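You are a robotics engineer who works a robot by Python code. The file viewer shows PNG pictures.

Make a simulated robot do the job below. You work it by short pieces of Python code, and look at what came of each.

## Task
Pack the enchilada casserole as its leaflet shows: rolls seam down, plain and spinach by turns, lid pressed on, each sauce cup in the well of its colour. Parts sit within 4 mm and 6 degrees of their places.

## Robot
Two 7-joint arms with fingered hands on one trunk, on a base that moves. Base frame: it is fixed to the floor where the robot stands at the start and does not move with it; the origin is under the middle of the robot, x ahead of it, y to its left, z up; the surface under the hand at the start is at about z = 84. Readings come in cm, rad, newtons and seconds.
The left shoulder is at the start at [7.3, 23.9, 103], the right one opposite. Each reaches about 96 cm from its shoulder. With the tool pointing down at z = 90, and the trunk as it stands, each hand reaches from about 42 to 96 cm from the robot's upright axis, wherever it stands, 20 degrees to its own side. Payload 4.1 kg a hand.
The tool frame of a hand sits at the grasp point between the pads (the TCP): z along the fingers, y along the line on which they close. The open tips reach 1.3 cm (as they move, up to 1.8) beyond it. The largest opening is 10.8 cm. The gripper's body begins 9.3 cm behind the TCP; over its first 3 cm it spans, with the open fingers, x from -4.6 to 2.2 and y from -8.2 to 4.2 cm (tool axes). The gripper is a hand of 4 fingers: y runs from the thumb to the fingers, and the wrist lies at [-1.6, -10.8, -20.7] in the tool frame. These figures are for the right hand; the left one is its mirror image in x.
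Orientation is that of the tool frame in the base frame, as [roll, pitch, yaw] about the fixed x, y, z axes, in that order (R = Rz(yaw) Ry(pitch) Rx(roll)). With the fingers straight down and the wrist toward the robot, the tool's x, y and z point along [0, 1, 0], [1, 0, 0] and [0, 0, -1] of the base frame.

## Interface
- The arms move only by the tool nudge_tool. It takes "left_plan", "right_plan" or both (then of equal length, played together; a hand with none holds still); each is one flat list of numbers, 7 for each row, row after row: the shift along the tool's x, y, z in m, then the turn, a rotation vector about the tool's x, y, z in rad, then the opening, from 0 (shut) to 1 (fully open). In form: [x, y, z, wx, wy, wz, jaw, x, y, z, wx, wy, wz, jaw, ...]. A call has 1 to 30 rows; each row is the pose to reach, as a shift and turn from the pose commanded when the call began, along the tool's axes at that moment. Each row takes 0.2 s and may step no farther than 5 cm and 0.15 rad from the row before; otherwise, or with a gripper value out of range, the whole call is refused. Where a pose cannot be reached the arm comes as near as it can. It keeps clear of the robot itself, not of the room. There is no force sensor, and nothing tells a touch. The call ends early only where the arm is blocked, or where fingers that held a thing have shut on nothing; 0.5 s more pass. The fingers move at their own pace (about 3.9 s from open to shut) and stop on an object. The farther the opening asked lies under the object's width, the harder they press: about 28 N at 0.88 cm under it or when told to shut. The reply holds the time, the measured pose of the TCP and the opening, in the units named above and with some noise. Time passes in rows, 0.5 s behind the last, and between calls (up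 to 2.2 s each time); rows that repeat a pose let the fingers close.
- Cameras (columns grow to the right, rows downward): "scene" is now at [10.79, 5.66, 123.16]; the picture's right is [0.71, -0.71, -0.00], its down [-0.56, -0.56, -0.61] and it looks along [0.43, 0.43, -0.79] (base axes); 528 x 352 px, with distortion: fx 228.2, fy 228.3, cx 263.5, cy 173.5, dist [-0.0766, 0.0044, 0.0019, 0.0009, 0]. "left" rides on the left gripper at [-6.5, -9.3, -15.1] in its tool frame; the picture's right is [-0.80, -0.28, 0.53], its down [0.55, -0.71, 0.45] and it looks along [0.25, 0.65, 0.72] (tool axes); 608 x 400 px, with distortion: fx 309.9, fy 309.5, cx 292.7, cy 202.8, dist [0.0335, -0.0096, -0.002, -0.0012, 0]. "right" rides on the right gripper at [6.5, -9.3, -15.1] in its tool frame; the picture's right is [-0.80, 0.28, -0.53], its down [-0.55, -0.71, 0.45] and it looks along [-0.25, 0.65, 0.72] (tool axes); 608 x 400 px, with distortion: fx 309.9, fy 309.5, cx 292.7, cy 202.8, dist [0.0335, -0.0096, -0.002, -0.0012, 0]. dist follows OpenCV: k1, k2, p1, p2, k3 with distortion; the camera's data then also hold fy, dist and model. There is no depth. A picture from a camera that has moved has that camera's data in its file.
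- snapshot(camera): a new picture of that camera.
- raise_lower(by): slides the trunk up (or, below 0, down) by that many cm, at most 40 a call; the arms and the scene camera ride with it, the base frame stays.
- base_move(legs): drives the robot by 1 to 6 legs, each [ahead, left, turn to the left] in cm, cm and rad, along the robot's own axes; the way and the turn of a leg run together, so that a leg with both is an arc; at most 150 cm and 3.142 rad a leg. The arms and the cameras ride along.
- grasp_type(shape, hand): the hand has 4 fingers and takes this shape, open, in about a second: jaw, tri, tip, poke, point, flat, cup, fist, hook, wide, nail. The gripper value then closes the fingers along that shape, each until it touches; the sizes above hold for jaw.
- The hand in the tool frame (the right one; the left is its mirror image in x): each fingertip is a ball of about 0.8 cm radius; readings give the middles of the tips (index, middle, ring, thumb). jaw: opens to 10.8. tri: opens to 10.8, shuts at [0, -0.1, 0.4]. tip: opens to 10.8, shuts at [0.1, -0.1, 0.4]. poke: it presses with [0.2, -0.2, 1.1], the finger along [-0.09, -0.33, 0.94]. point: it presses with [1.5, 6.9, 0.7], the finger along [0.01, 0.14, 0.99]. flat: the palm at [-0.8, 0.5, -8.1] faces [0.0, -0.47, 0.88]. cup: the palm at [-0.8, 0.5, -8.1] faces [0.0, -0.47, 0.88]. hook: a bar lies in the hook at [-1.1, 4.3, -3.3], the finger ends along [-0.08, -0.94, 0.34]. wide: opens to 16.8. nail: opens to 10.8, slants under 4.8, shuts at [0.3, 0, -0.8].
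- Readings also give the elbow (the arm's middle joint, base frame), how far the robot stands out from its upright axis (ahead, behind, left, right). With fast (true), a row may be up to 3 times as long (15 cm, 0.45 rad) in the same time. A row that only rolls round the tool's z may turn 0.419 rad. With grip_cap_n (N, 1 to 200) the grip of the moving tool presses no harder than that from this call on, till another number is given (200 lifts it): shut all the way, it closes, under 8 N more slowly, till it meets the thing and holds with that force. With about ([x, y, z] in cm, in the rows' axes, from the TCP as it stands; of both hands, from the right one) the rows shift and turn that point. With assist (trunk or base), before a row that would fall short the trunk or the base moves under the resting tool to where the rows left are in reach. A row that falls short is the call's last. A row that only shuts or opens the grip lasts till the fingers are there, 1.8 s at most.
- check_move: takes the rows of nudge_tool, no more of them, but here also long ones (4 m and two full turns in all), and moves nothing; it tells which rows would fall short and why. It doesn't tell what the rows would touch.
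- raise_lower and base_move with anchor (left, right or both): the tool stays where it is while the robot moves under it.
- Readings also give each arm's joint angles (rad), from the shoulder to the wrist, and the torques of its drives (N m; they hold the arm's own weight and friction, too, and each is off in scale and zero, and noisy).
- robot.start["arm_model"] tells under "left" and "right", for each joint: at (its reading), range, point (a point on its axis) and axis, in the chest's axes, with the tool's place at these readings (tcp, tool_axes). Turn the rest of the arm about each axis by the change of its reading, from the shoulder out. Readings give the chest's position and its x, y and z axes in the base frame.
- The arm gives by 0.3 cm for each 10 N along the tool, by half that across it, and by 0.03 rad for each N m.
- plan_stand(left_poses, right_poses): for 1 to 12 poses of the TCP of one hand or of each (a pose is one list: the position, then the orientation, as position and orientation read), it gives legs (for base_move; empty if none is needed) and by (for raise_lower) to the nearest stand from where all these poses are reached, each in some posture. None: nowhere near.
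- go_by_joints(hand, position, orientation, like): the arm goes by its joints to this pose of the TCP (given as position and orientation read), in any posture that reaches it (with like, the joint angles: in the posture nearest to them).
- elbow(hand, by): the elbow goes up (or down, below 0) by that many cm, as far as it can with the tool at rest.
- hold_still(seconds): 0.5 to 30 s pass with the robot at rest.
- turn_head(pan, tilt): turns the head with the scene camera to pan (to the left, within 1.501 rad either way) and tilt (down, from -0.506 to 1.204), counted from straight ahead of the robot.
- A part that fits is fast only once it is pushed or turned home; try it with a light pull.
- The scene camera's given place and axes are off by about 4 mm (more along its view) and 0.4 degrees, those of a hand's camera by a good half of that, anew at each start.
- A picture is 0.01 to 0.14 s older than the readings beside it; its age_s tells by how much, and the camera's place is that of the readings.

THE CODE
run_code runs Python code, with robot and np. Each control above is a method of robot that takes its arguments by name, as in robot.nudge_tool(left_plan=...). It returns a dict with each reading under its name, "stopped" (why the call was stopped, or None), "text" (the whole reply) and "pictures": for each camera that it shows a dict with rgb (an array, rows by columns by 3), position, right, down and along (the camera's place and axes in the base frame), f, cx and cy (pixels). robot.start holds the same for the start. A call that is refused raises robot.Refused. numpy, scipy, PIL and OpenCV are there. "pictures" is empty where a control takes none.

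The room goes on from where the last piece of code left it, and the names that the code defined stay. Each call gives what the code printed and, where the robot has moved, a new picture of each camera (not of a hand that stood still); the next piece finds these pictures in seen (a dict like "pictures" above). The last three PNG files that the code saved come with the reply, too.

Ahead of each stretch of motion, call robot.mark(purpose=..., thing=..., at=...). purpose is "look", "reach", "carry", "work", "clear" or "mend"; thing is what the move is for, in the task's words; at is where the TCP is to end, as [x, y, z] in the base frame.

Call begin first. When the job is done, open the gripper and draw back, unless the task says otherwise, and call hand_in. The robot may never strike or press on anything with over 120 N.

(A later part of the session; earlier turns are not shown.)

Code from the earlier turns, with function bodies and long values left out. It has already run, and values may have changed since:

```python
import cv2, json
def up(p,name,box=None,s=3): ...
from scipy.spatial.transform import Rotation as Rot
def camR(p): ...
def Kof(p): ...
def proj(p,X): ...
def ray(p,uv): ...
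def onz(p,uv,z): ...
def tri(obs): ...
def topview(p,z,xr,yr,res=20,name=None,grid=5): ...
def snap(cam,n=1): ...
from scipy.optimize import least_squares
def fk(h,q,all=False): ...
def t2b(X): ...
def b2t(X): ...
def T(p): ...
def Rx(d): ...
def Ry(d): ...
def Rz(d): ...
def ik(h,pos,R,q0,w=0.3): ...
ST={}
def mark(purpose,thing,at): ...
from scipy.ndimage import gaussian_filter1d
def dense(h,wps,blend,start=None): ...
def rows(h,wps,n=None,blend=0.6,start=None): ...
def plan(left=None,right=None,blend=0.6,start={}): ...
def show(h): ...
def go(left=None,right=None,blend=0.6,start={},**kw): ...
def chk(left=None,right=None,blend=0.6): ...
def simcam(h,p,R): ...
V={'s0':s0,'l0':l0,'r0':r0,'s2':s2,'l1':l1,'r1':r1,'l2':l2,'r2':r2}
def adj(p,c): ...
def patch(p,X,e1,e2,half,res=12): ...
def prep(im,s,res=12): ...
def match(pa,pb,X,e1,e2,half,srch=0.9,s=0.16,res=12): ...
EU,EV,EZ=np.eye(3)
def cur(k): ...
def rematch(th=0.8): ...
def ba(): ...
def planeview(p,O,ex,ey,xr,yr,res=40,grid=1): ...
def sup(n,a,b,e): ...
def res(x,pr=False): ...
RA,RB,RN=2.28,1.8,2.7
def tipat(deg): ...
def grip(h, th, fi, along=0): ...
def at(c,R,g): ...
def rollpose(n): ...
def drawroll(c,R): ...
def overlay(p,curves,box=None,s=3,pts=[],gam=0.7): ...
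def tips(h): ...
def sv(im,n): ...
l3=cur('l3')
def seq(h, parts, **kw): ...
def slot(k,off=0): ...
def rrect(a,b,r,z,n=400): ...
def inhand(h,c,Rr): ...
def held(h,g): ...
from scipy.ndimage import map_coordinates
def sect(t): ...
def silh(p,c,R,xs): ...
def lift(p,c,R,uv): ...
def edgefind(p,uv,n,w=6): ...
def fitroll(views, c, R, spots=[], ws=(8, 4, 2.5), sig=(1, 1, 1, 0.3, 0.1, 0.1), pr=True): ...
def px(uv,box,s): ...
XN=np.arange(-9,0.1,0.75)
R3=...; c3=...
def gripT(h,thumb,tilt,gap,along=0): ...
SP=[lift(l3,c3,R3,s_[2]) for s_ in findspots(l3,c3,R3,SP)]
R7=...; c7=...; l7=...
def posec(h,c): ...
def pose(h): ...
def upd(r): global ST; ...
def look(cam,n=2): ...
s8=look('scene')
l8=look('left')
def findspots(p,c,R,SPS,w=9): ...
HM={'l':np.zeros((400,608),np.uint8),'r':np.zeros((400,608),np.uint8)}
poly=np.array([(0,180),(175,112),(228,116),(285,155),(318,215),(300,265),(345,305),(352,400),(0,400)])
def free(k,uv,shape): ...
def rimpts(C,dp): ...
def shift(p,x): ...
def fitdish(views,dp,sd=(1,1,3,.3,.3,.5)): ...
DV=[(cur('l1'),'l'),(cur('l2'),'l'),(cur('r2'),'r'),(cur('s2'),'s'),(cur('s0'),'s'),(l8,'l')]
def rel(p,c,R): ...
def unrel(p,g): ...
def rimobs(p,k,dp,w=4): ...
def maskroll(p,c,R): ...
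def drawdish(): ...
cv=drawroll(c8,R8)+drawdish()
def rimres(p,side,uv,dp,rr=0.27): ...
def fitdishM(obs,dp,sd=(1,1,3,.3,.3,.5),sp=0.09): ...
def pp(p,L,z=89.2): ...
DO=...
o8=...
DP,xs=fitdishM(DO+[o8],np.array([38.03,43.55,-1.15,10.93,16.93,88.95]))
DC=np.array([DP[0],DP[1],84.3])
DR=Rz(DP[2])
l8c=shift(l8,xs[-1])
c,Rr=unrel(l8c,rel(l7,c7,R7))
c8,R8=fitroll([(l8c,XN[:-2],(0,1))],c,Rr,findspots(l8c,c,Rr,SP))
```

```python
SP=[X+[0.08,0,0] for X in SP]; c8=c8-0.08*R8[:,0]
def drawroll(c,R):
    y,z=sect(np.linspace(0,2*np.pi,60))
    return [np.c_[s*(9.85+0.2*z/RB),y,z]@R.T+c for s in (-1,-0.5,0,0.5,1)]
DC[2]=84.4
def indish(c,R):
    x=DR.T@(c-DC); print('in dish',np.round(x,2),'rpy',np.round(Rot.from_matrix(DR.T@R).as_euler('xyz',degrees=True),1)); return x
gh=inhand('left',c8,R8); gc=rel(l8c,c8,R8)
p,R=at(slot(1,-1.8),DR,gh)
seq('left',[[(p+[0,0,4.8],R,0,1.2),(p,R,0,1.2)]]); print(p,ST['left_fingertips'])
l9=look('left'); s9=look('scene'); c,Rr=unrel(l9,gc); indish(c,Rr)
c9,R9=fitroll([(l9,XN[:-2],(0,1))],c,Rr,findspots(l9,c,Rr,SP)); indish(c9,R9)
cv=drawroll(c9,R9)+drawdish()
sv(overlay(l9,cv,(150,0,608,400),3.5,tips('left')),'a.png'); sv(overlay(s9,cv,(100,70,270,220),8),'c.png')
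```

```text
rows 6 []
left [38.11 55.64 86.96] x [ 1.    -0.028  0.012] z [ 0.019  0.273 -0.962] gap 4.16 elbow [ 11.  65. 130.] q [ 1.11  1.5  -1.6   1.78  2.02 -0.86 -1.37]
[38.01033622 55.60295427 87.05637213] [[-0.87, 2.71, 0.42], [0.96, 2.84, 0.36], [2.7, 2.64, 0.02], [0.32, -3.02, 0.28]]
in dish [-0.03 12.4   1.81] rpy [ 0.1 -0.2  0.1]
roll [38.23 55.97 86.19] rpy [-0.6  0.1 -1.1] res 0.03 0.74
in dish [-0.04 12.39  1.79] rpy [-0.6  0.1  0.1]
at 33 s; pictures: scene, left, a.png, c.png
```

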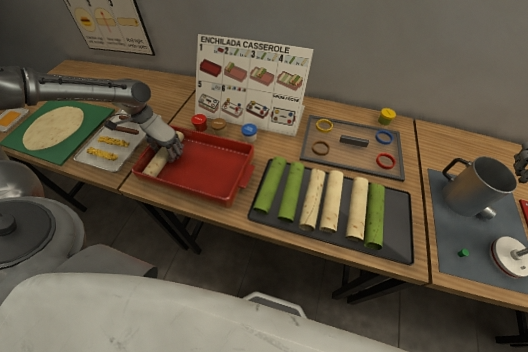

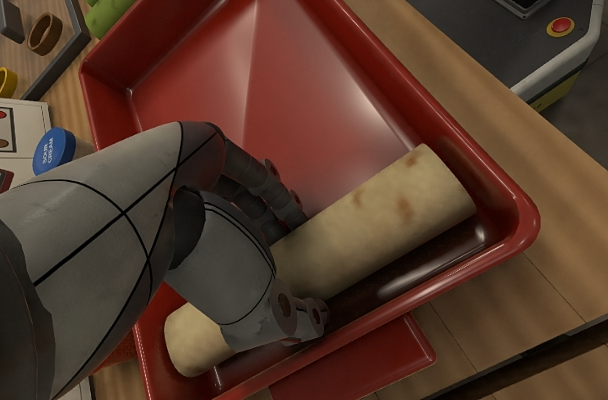

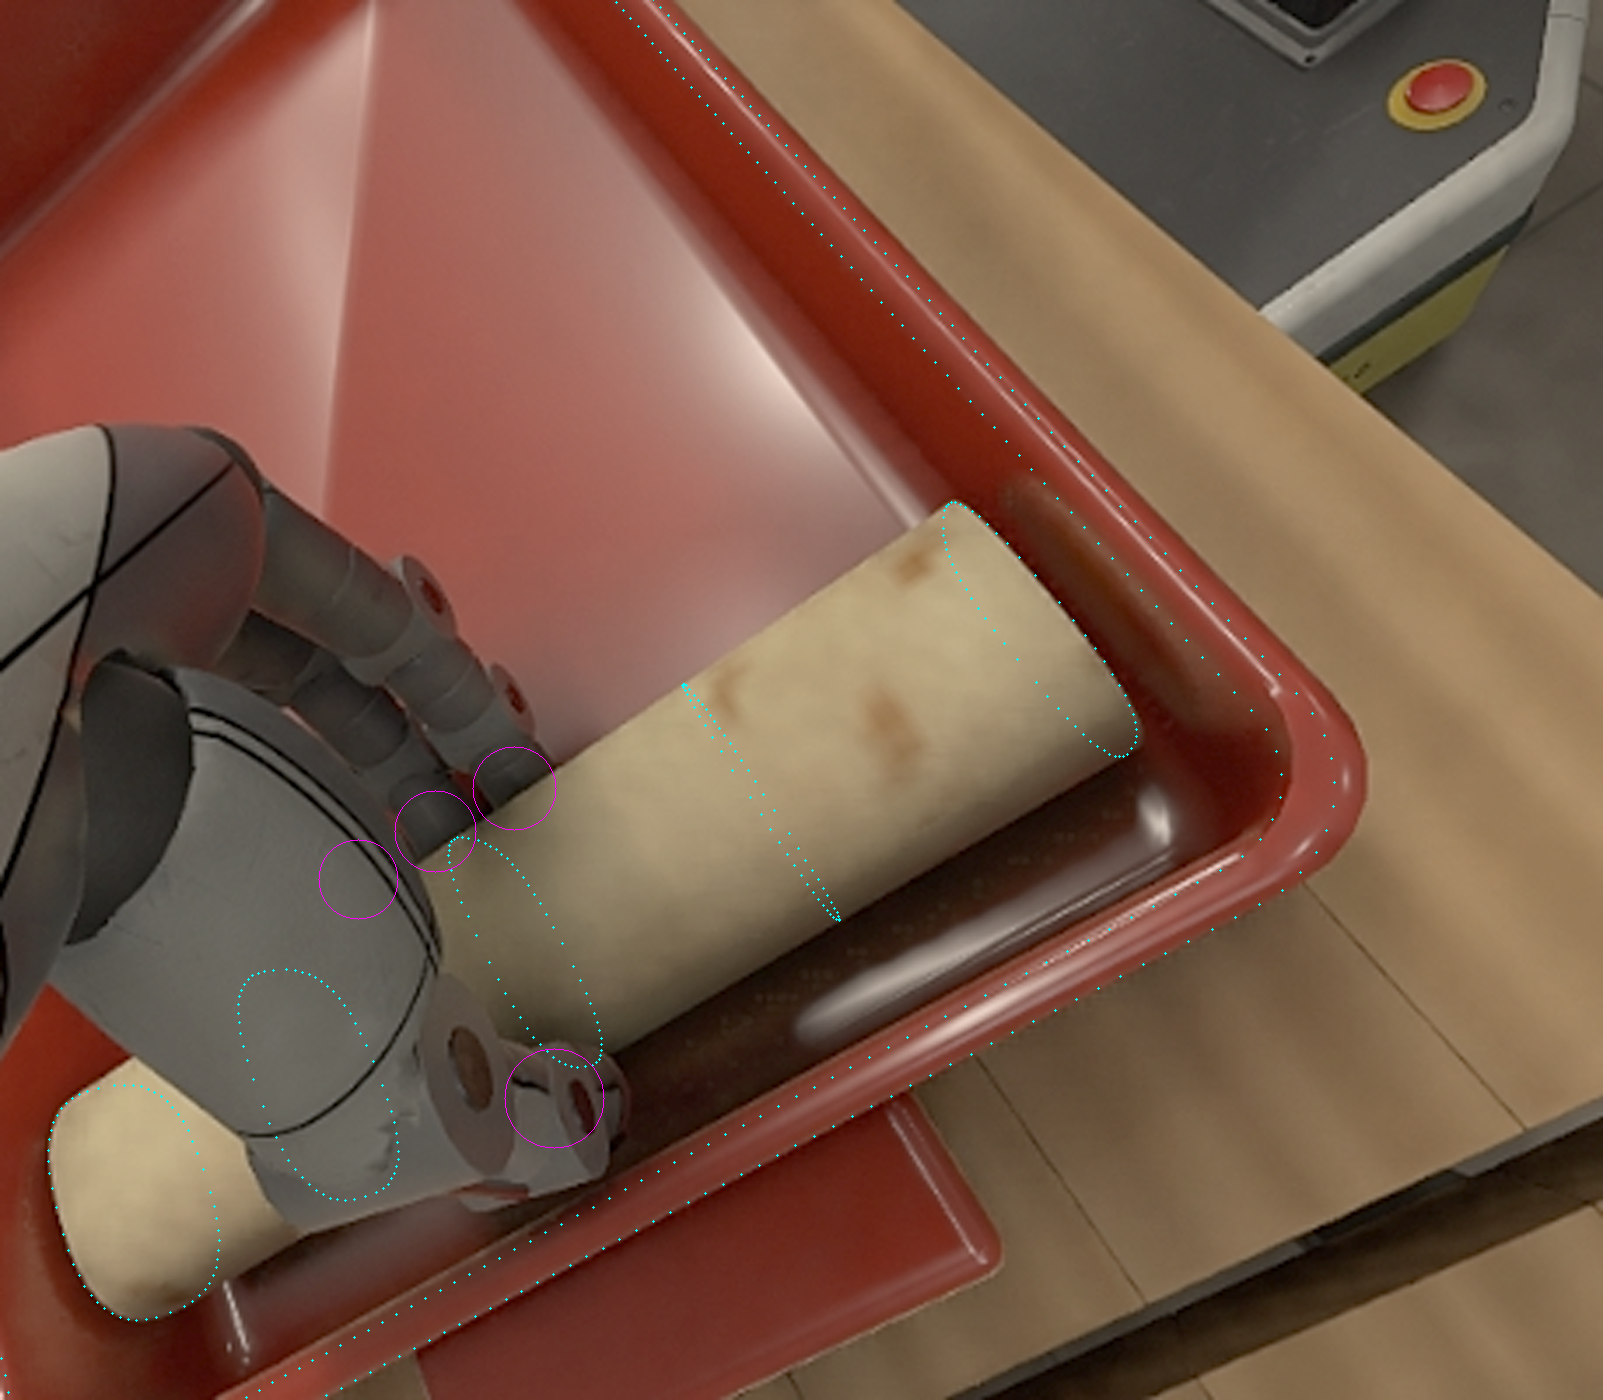

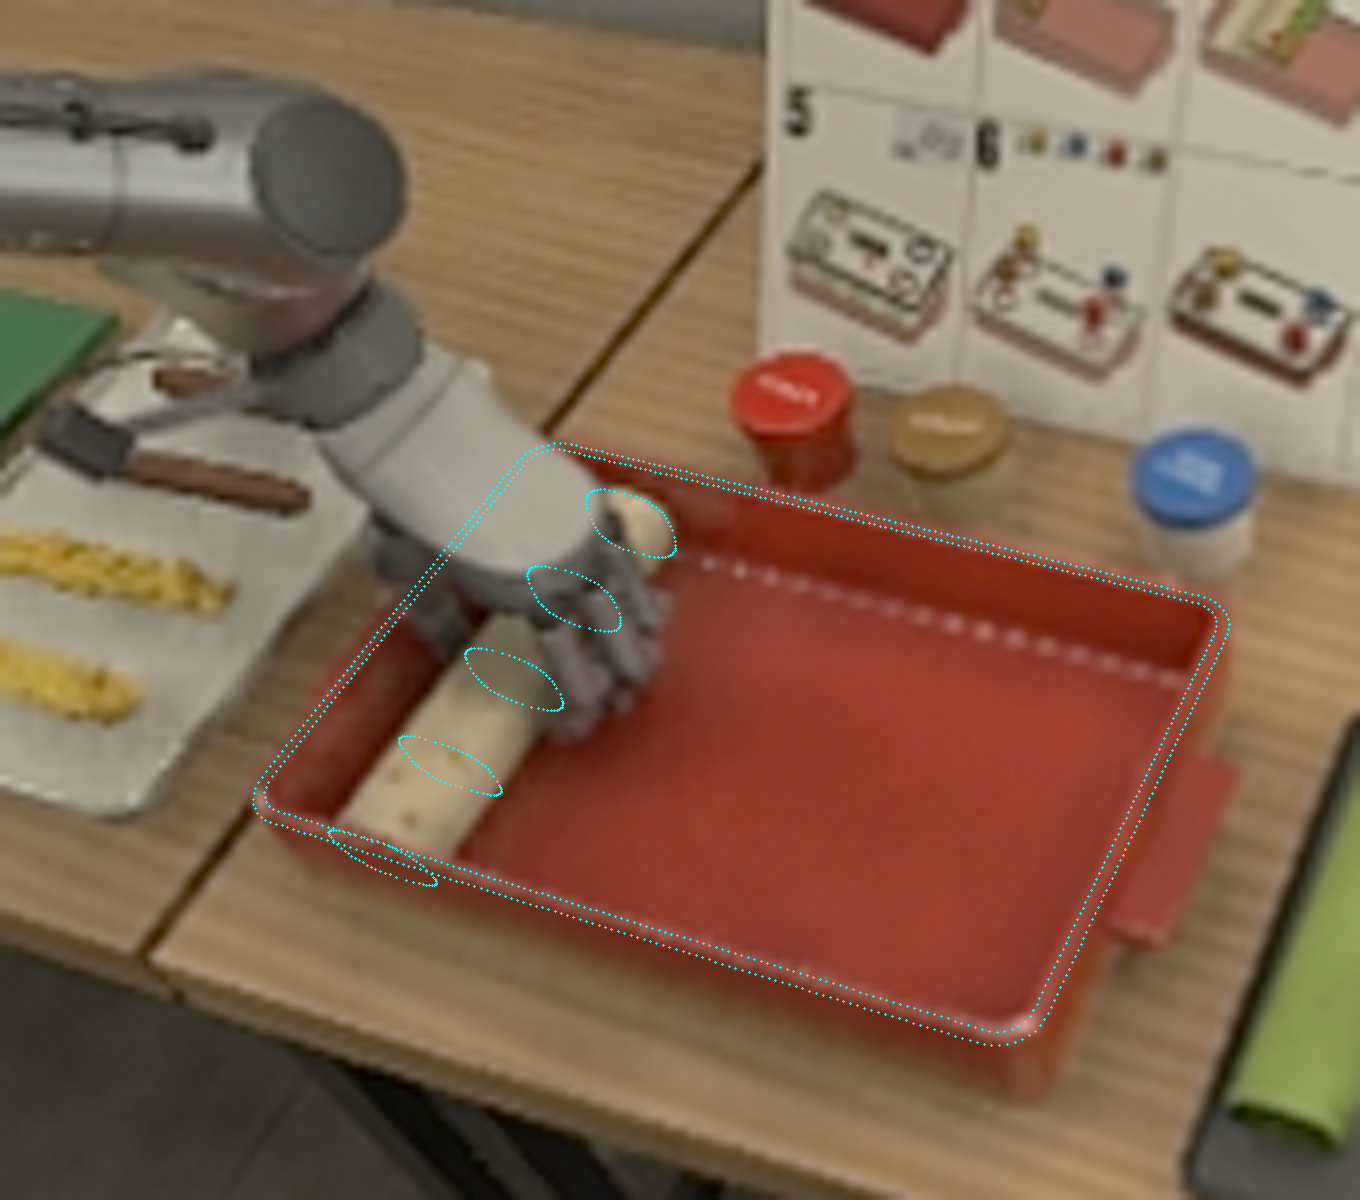

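```python
def pushpose(yroll,tilt,gap,zf=-0.3,x=0,reach=3.0):
    # left hand: the fingers' tips touch the right side of a roll centred at yroll (dish frame)
    a=np.radians(tilt); y=np.array([0,-np.cos(a),-np.sin(a)]); xx=np.array([1.,0,0]); z=np.cross(xx,y)
    f=np.array([x,yroll-reach,RB+zf]); p=f-y*(gap/2+0.8)-0.42*z-np.array([0.25,0,0])
    return DC+DR@p,DR@np.c_[xx,y,z]
pa,Ra=pushpose(12.15,37,4.8,-0.2); pb,Rb=pushpose(13.7,37,4.8,-0.2)
mark('carry','first plain roll',pb)
seq('left',[4.8,[(pa,Ra,4.8,1),(pb,Rb,4.8,0.5)]],blend=0.4)
l10=look('left'); s10=look('scene'); print(np.round((tips('left')-DC)@DR,2))
c,Rr=slot(1,-0.4),DR
c10,R10=fitroll([(l10,XN[:-2],(0,1))],c,Rr,findspots(l10,c,Rr,SP,12)); indish(c10,R10)
cv=drawroll(c10,R10)+drawdish()
sv(overlay(l10,cv,(150,0,608,400),3.5,tips('left')),'a.png'); sv(overlay(s10,cv,(100,70,270,220),8),'c.png')
```

```text
rows 8 []
left [38.14 56.47 88.19] x [ 1.    -0.024  0.001] z [ 0.015  0.597 -0.802] gap 4.78 elbow [ 13.  64. 131.] q [ 1.2   1.47 -1.72  1.96  1.47 -0.95 -0.84]
[[-1.14 10.61  1.77]
 [ 0.74 10.67  1.69]
 [ 2.48 10.48  2.07]
 [ 0.11 15.57  5.52]]
roll [38.34 57.38 86.41] rpy [ 0.2  0.3 -2.2] res 0.14 1.33
in dish [ 0.04 13.81  2.01] rpy [ 0.2  0.3 -1. ]
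at 35 s; pictures: scene, left, a.png, c.png
```

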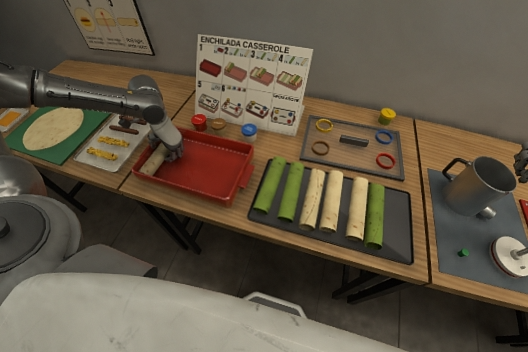

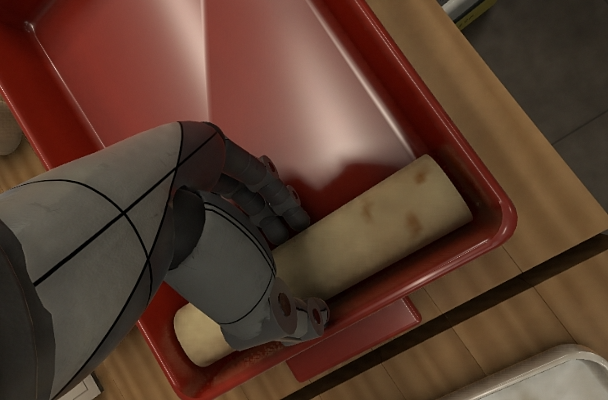

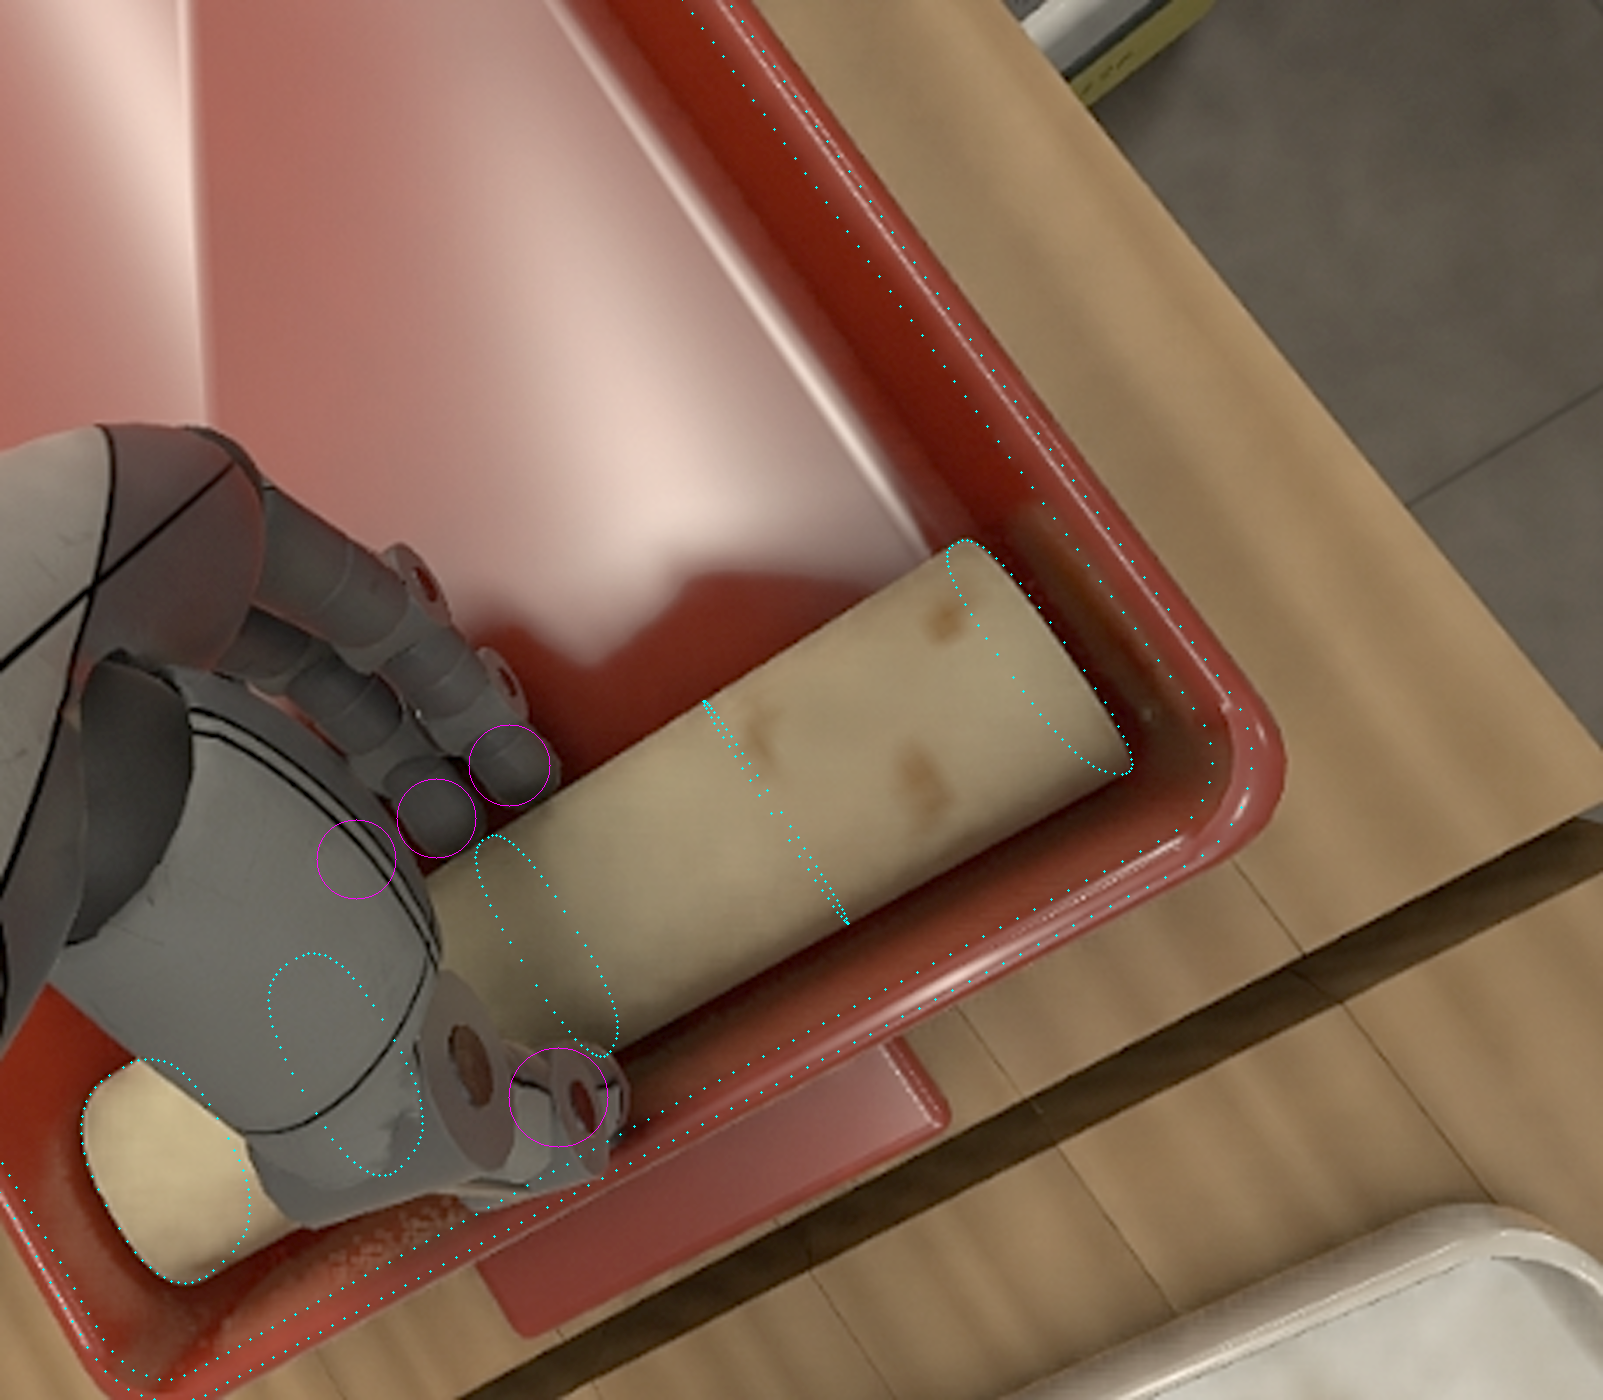

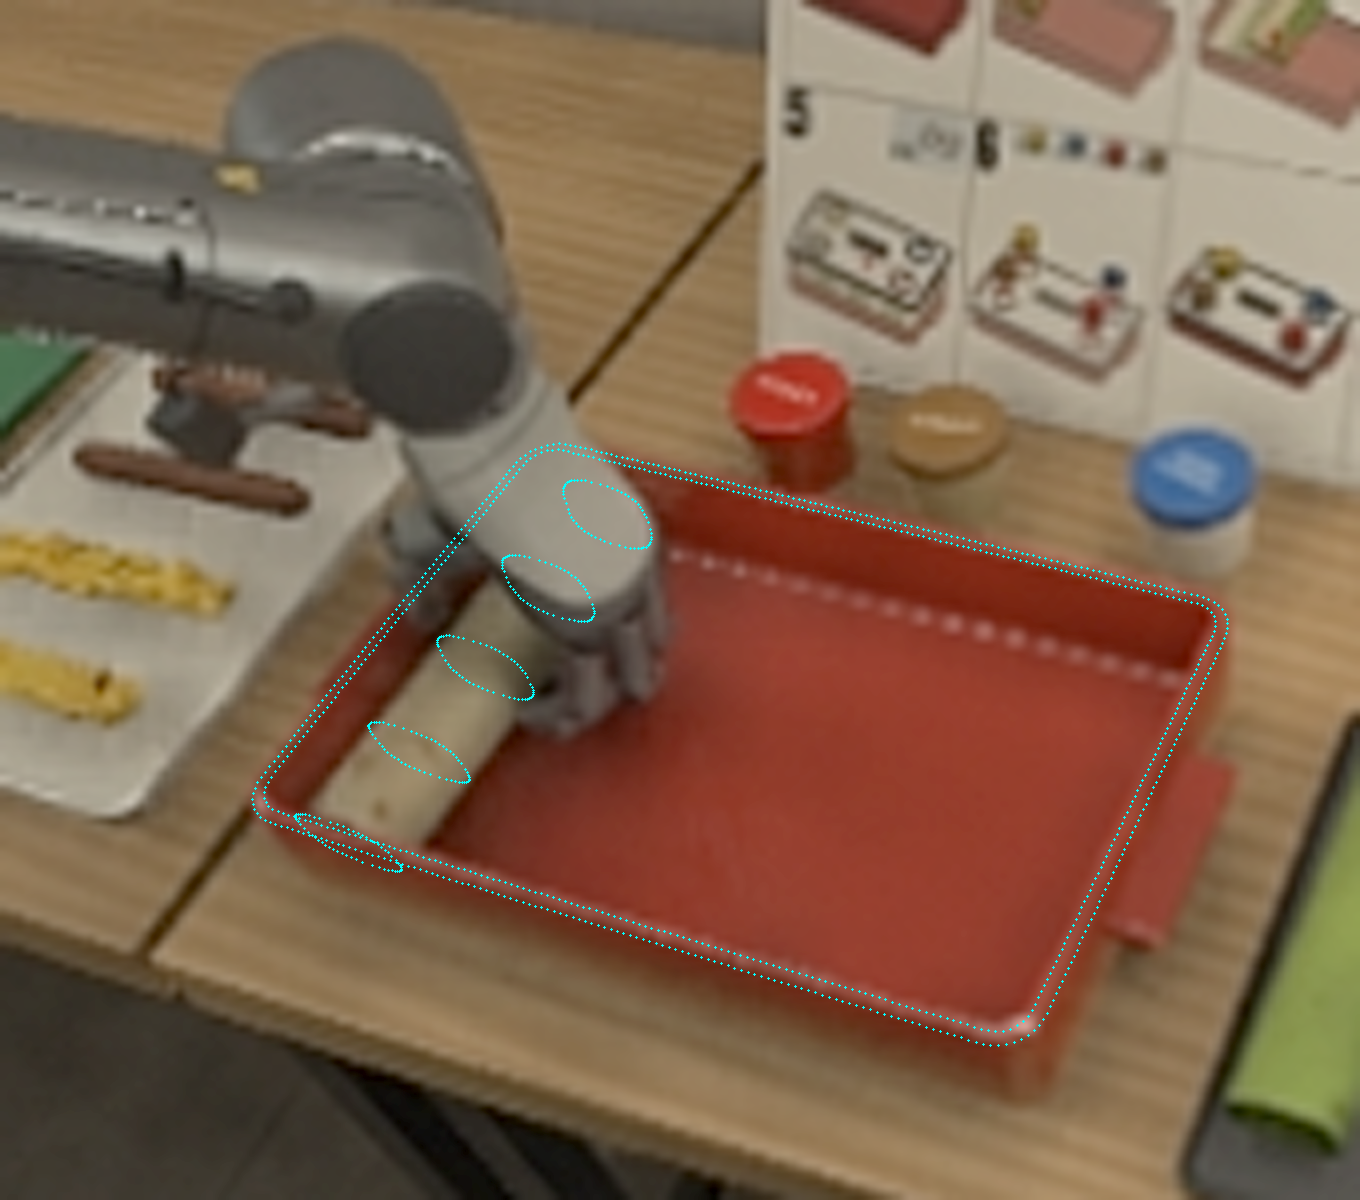

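```python
def rimauto(p,k,w=5):
    X,t,ok=rimpts(p['position'],DP); side=np.array(['far']*59+['near']*59+['left']*35+['right']*35)
    uv=proj(p,X); tt=proj(p,X+.1*t)-uv; tt/=np.linalg.norm(tt,axis=1)[:,None]+1e-9; n=np.c_[-tt[:,1],tt[:,0]]
    ok&=free(k,uv,p['rgb'].shape)|((uv[:,0]>4)&(uv[:,0]<250)&(uv[:,1]>350)&(uv[:,1]<395)&(uv[:,0]>125)&(k=='l')); im=p['rgb'].astype(float)
    o=proj(p,X+0.1*np.sign(((X-np.array([DP[0],DP[1],0]))*np.cross(t,EZ)).sum(1))[:,None]*np.cross(t,EZ))-uv; n*=np.sign((o*n).sum(1))[:,None]
    s=np.arange(-w-3,w+3.01,.1); out=[]
    for i in np.where(ok)[0]:
        pts=uv[i]+s[:,None]*n[i]; I=np.stack([map_coordinates(im[...,c],[pts[:,1],pts[:,0]],order=1,mode='nearest') for c in range(3)],1)
        g=gaussian_filter1d(I[:,1],6,order=1)*10
        pk=[j for j in range(30,len(s)-30) if g[j]>5 and g[j]>=g[j-1] and g[j]>g[j+1] and I[j+25,1]>0.62*I[j+25,0] and I[j-15,1]<0.62*I[j-15,0]]
        if pk: out.append((side[i],pts[pk[-1]]))
    return out
def register(p,k='l',sp=0.12,pr=True):
    x=np.zeros(6); sg=np.r_[[sp]*3,[.0015]*3]
    for w in (8,3):
        pts=rimauto(shift(p,x),k,w); cnt={s_:sum(a==s_ for a,b in pts) for s_,_ in pts}
        def f(x):
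            q=shift(p,x); r_=np.array([rimres(q,s_,uv,DP)/0.6 for s_,uv in pts]); wt=np.array([min(1,(3/cnt[s_])**.5) for s_,_ in pts])
            return np.r_[x/sg,wt*np.sign(r_)*np.sqrt(4*(np.sqrt(1+r_**2/2)-1))]
        s=least_squares(f,x,x_scale='jac'); x=s.x
    if pr: print('reg',np.round(x[:3],2),np.round(x[3:],4),{str(a):(int(b),round(float(np.median([rimres(shift(p,x),s_,uv,DP) for s_,uv in pts if s_==a])),2)) for a,b in cnt.items()})
    return shift(p,x)
for p_ in (l8,l9,cur('l1'),cur('l2')): register(p_)
l10c=register(l10)
c10,R10=fitroll([(l10c,np.r_[XN[:-2],7.5,8,8.5],(0,1))],c10,R10,findspots(l10c,c10,R10,SP,12)); indish(c10,R10)
sv(overlay(l10c,drawroll(c10,R10)+drawdish(),(0,0,608,400),2.8,tips('left')),'a.png')
```

```text
reg [ 0.09  0.11 -0.12] [ 0.001  -0.0003  0.0002] {'far': (7, -0.13), 'near': (43, 0.01), 'right': (22, 0.37)}
reg [ 0.19 -0.09 -0.06] [-0.0007 -0.0004 -0.0002] {'far': (21, 0.18), 'near': (28, 0.15), 'right': (10, -0.41)}
reg [-0.06  0.02 -0.01] [0.0001 0.0004 0.0001] {'far': (46, 0.08), 'left': (12, -0.13), 'right': (2, -0.07)}
reg [-0.01  0.02 -0.01] [ 0.0001 -0.     -0.0003] {'far': (4, 0.01), 'right': (12, 0.08)}
reg [ 0.15 -0.05 -0.28] [ 0.0001 -0.      0.0001] {'far': (12, 0.24), 'near': (22, 0.16), 'left': (11, 0.1)}
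roll [38.51 57.33 86.18] rpy [ 0.2 -0.2 -2.2] res 0.11 1.39
in dish [ 0.2  13.77  1.78] rpy [ 0.2 -0.2 -1. ]
at 35 s; pictures: a.png
```

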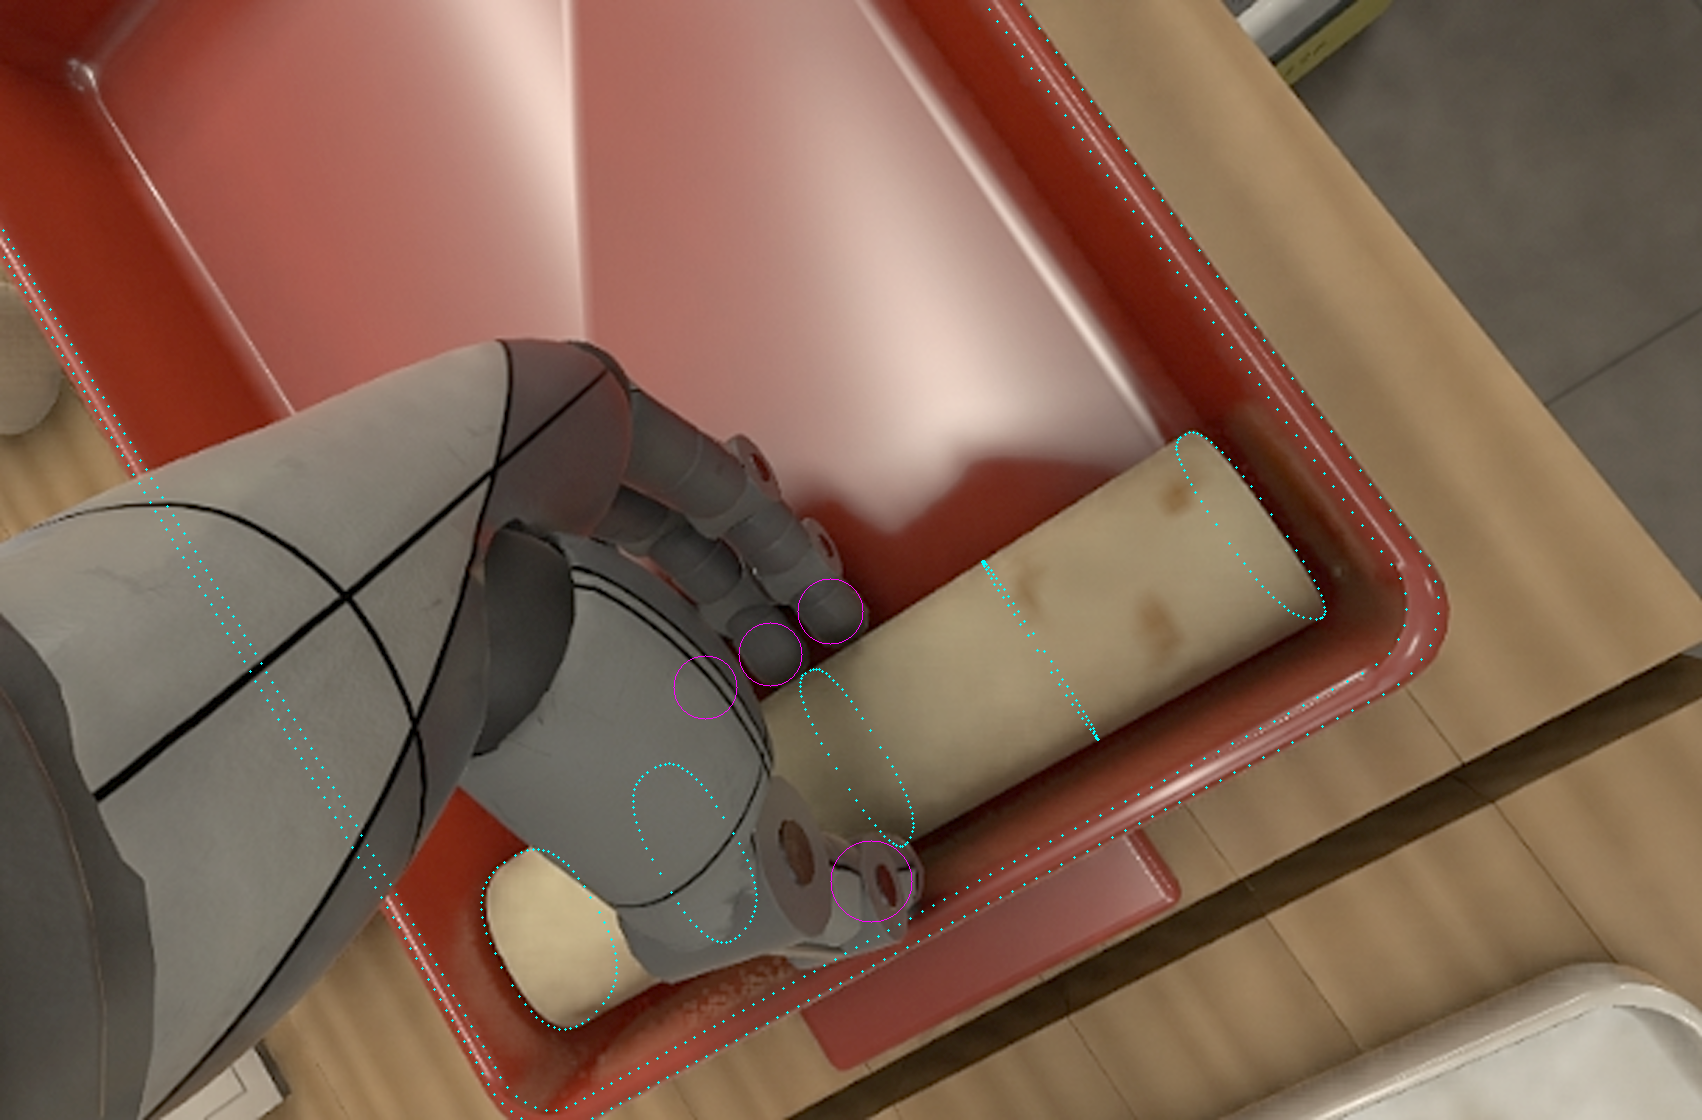

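```python
def nudge(h,d,yaw=0,about=None,v=0.4):
    p0,R0_=pose(h); a=tips(h)[:2].mean(0) if about is None else about
    return (a+Rz(yaw)@(p0-a)+DR@np.array(d,float),Rz(yaw)@R0_,None,v)
seq('left',[[nudge('left',(-0.15,0.36,0),1.3)]],blend=0.4)
XF=np.r_[XN[:-2],7.5,8,8.5]
l11=register(look('left')); c,Rr=slot(1),DR
c11,R11=fitroll([(l11,XF,(0,1))],c,Rr,findspots(l11,c,Rr,SP,12)); indish(c11,R11)
sv(overlay(l11,drawroll(c11,R11)+drawdish(),(0,0,608,400),2.8),'a.png')
r11=look('right'); s11=look('scene')
sv(np.vstack([planeview(k,(0,0,86),-EV,EU,(-24,27),(25,49),24) for k in [cur('s2'),s11,r11]]),'b.png')
```

```text
rows 2 []
left [37.93 56.84 88.37] x [ 1.    -0.001 -0.001] z [ 0.     0.601 -0.799] gap 4.65 elbow [ 13.  64. 130.] q [ 1.2   1.48 -1.72  1.96  1.47 -0.96 -0.83]
reg [ 0.05  0.04 -0.2 ] [ 0.0003  0.0002 -0.    ] {'far': (12, 0.26), 'near': (22, 0.09), 'left': (12, -0.01)}
roll [38.48 57.61 86.15] rpy [-0.1 -0.3 -2.2] res 0.11 1.83
in dish [ 0.17 14.04  1.75] rpy [-0.1 -0.3 -1. ]
at 36 s; pictures: scene, a.png, b.png
```

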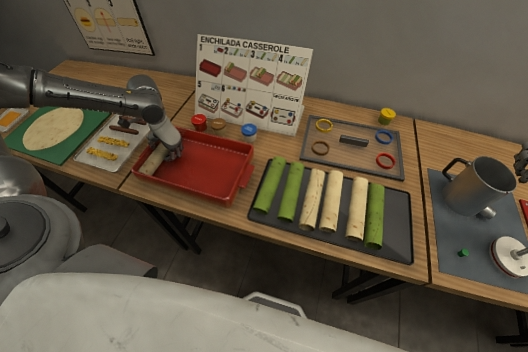

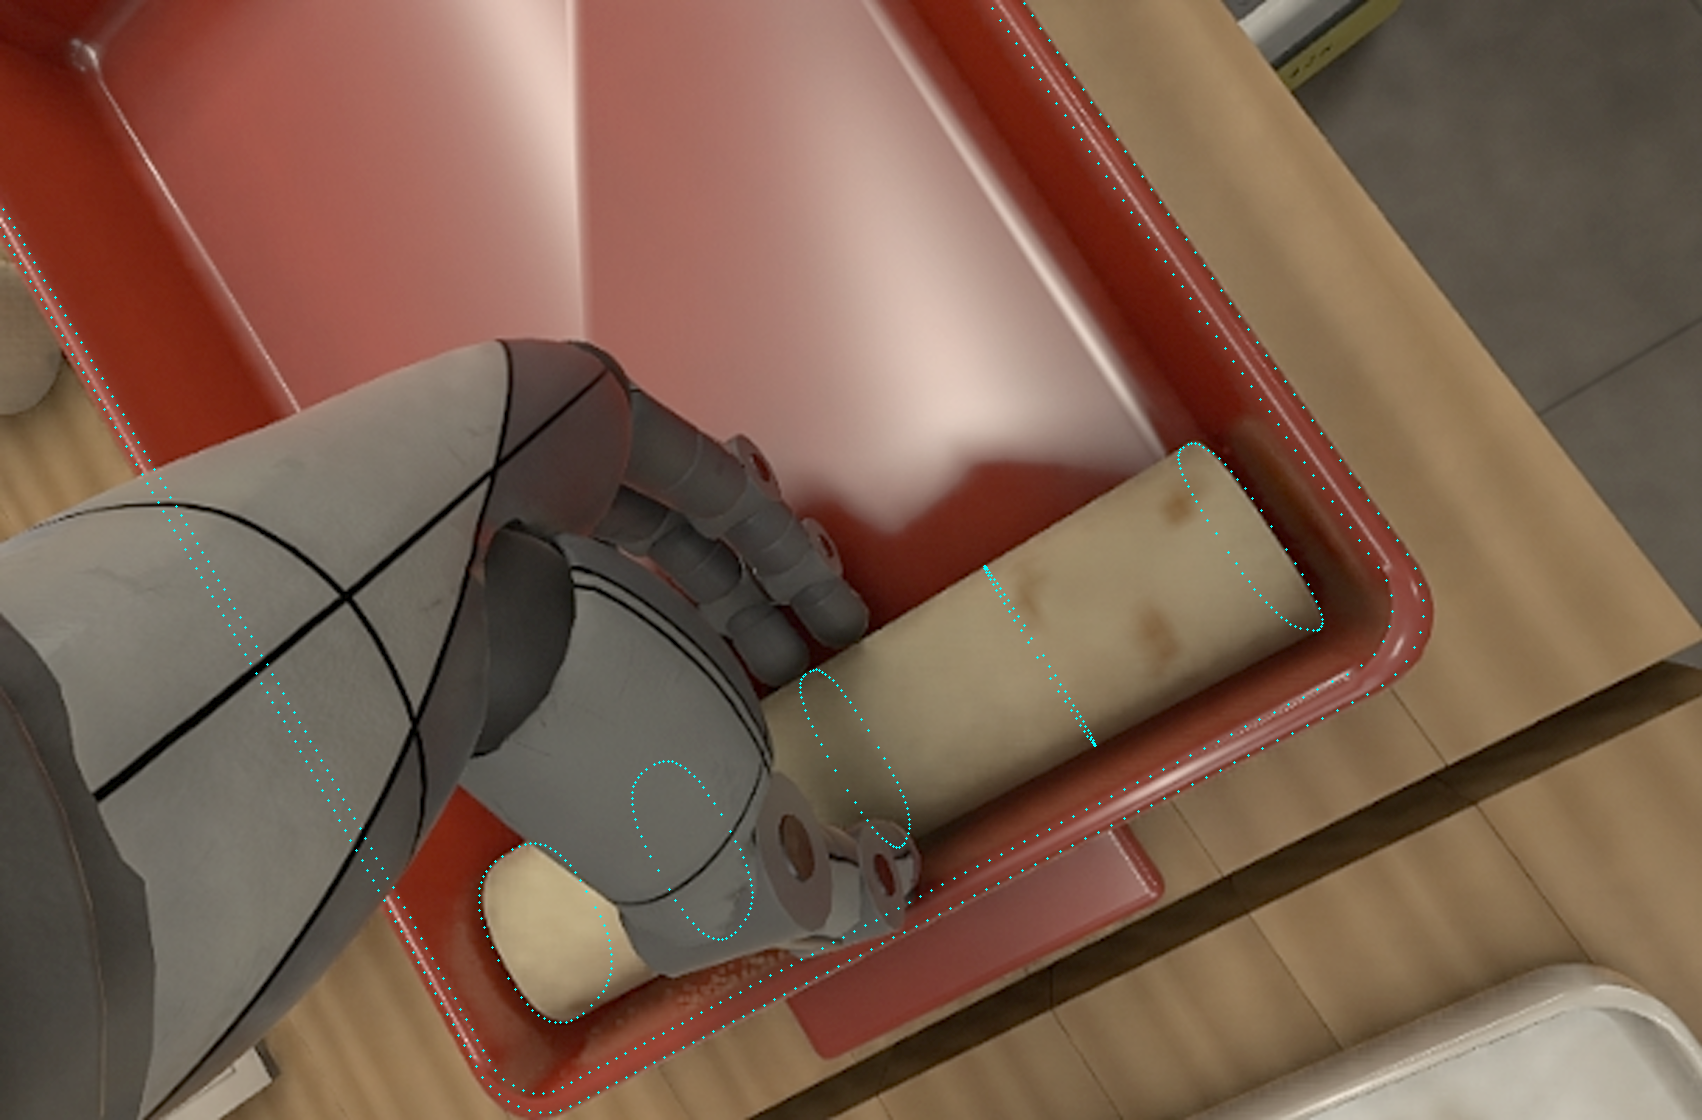

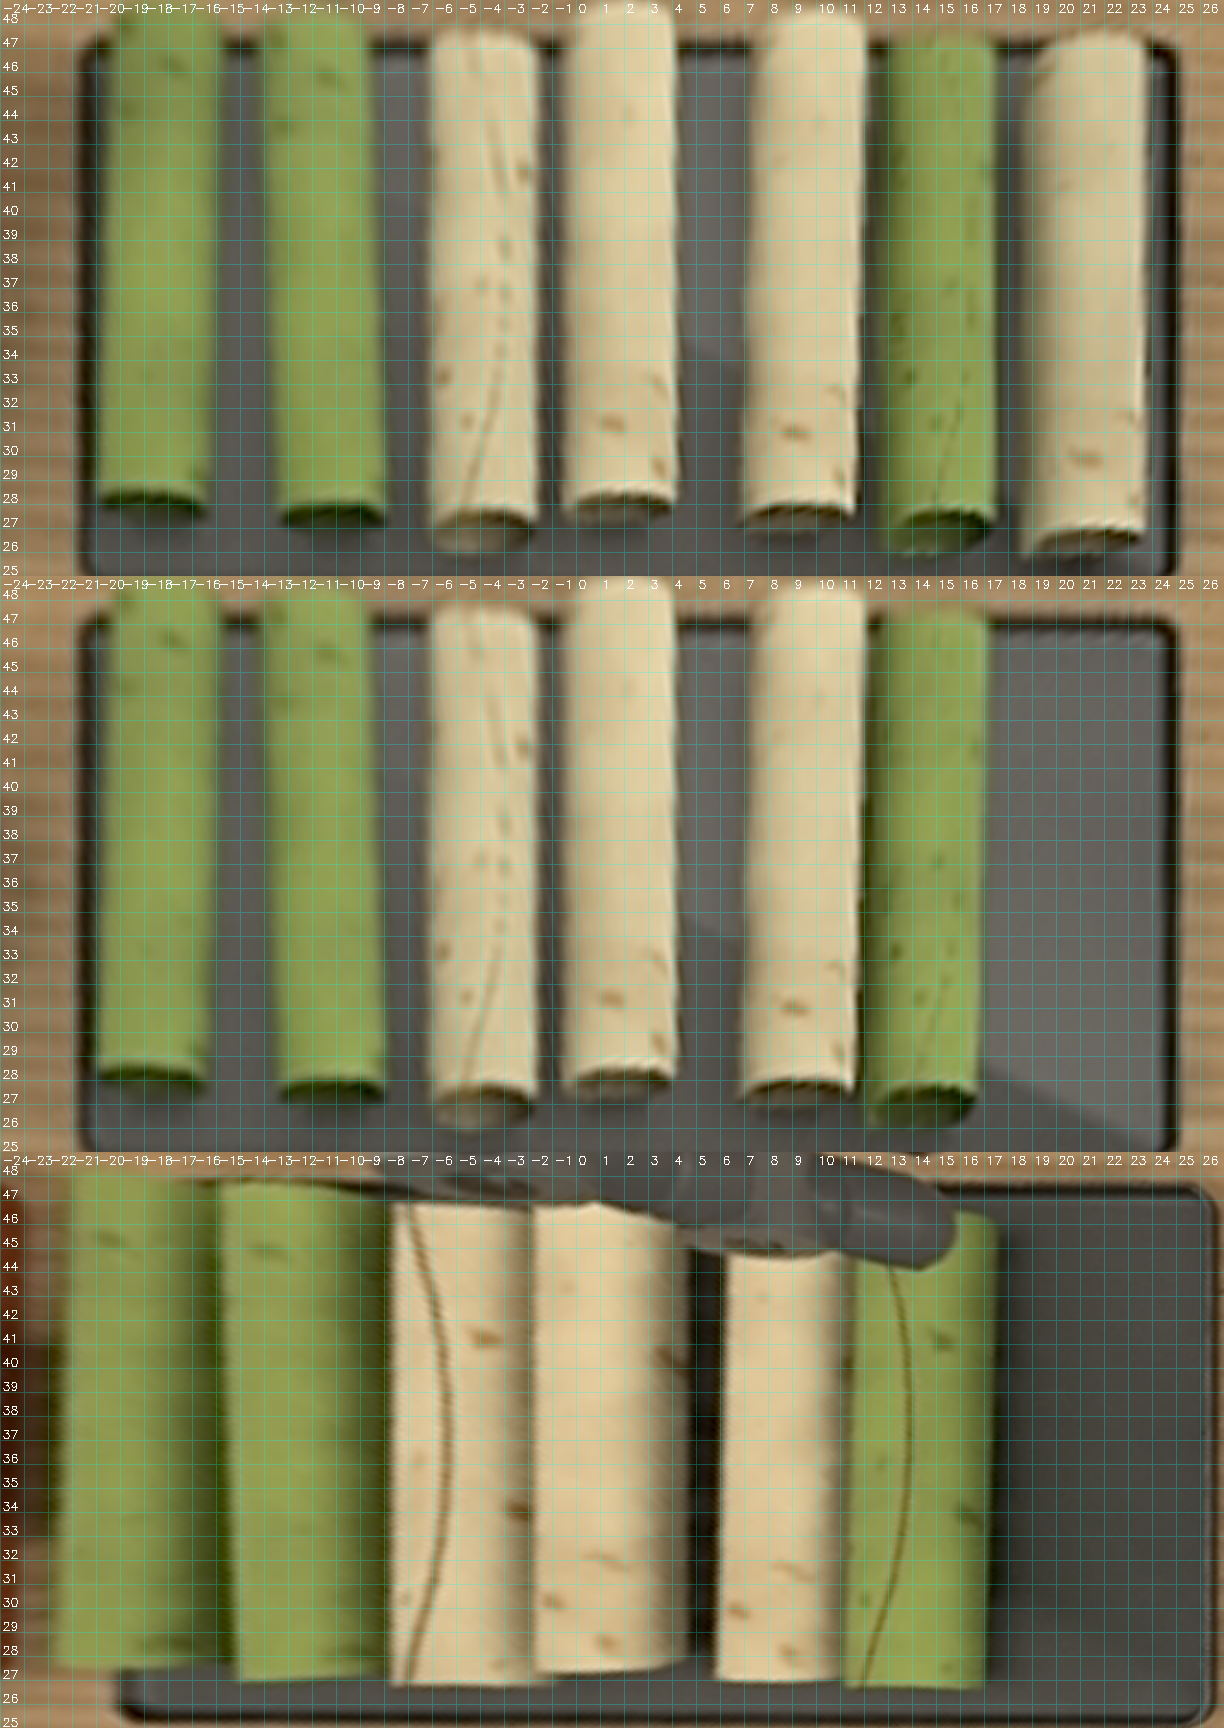

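```python
pL2=posec('left',V['l2']); pL3=posec('left',V['l3'])
sv(np.hstack([planeview(cur('s2'),pL2[0]+xo*pL2[1][:,0],pL2[1][:,1],-pL2[1][:,2],(-10,9),(-2,16),45) for xo in (-0.85,0.5)]),'a.png')
sv(np.vstack([np.hstack([planeview(k,(DC[0],DC[1],DP[5]),-DR[:,1],DR[:,0],(-21,21),(-13,13),30)]) for k in (cur('s2'),s11)]),'b.png')
for n,uv,xo in [('iDIP',(292,193),-1.65),('iPIP',(269,163),-1.75),('tIP',(318,323),-0.5),('tMCP',(284,307),-0.5)]:
    c=cur('l2'); C=pL2[1].T@(c['position']-pL2[0]); d=pL2[1].T@ray(c,uv)[0]
    print(n,[np.round(C+d*(z-C[2])/d[2],2).tolist() for z in (-1.5,-2,-3.5,-4.5)])
```

```text
iDIP [[-2.04, 3.55, -1.5], [-2.21, 3.07, -2.0], [-2.71, 1.63, -3.5], [-3.04, 0.67, -4.5]]
iPIP [[-1.29, 7.29, -1.5], [-1.49, 6.67, -2.0], [-2.07, 4.82, -3.5], [-2.46, 3.59, -4.5]]
tIP [[-0.78, -4.41, -1.5], [-1.0, -4.6, -2.0], [-1.63, -5.17, -3.5], [-2.06, -5.55, -4.5]]
tMCP [[0.72, -2.84, -1.5], [0.46, -3.08, -2.0], [-0.35, -3.83, -3.5], [-0.88, -4.32, -4.5]]
at 36 s; pictures: a.png, b.png
```

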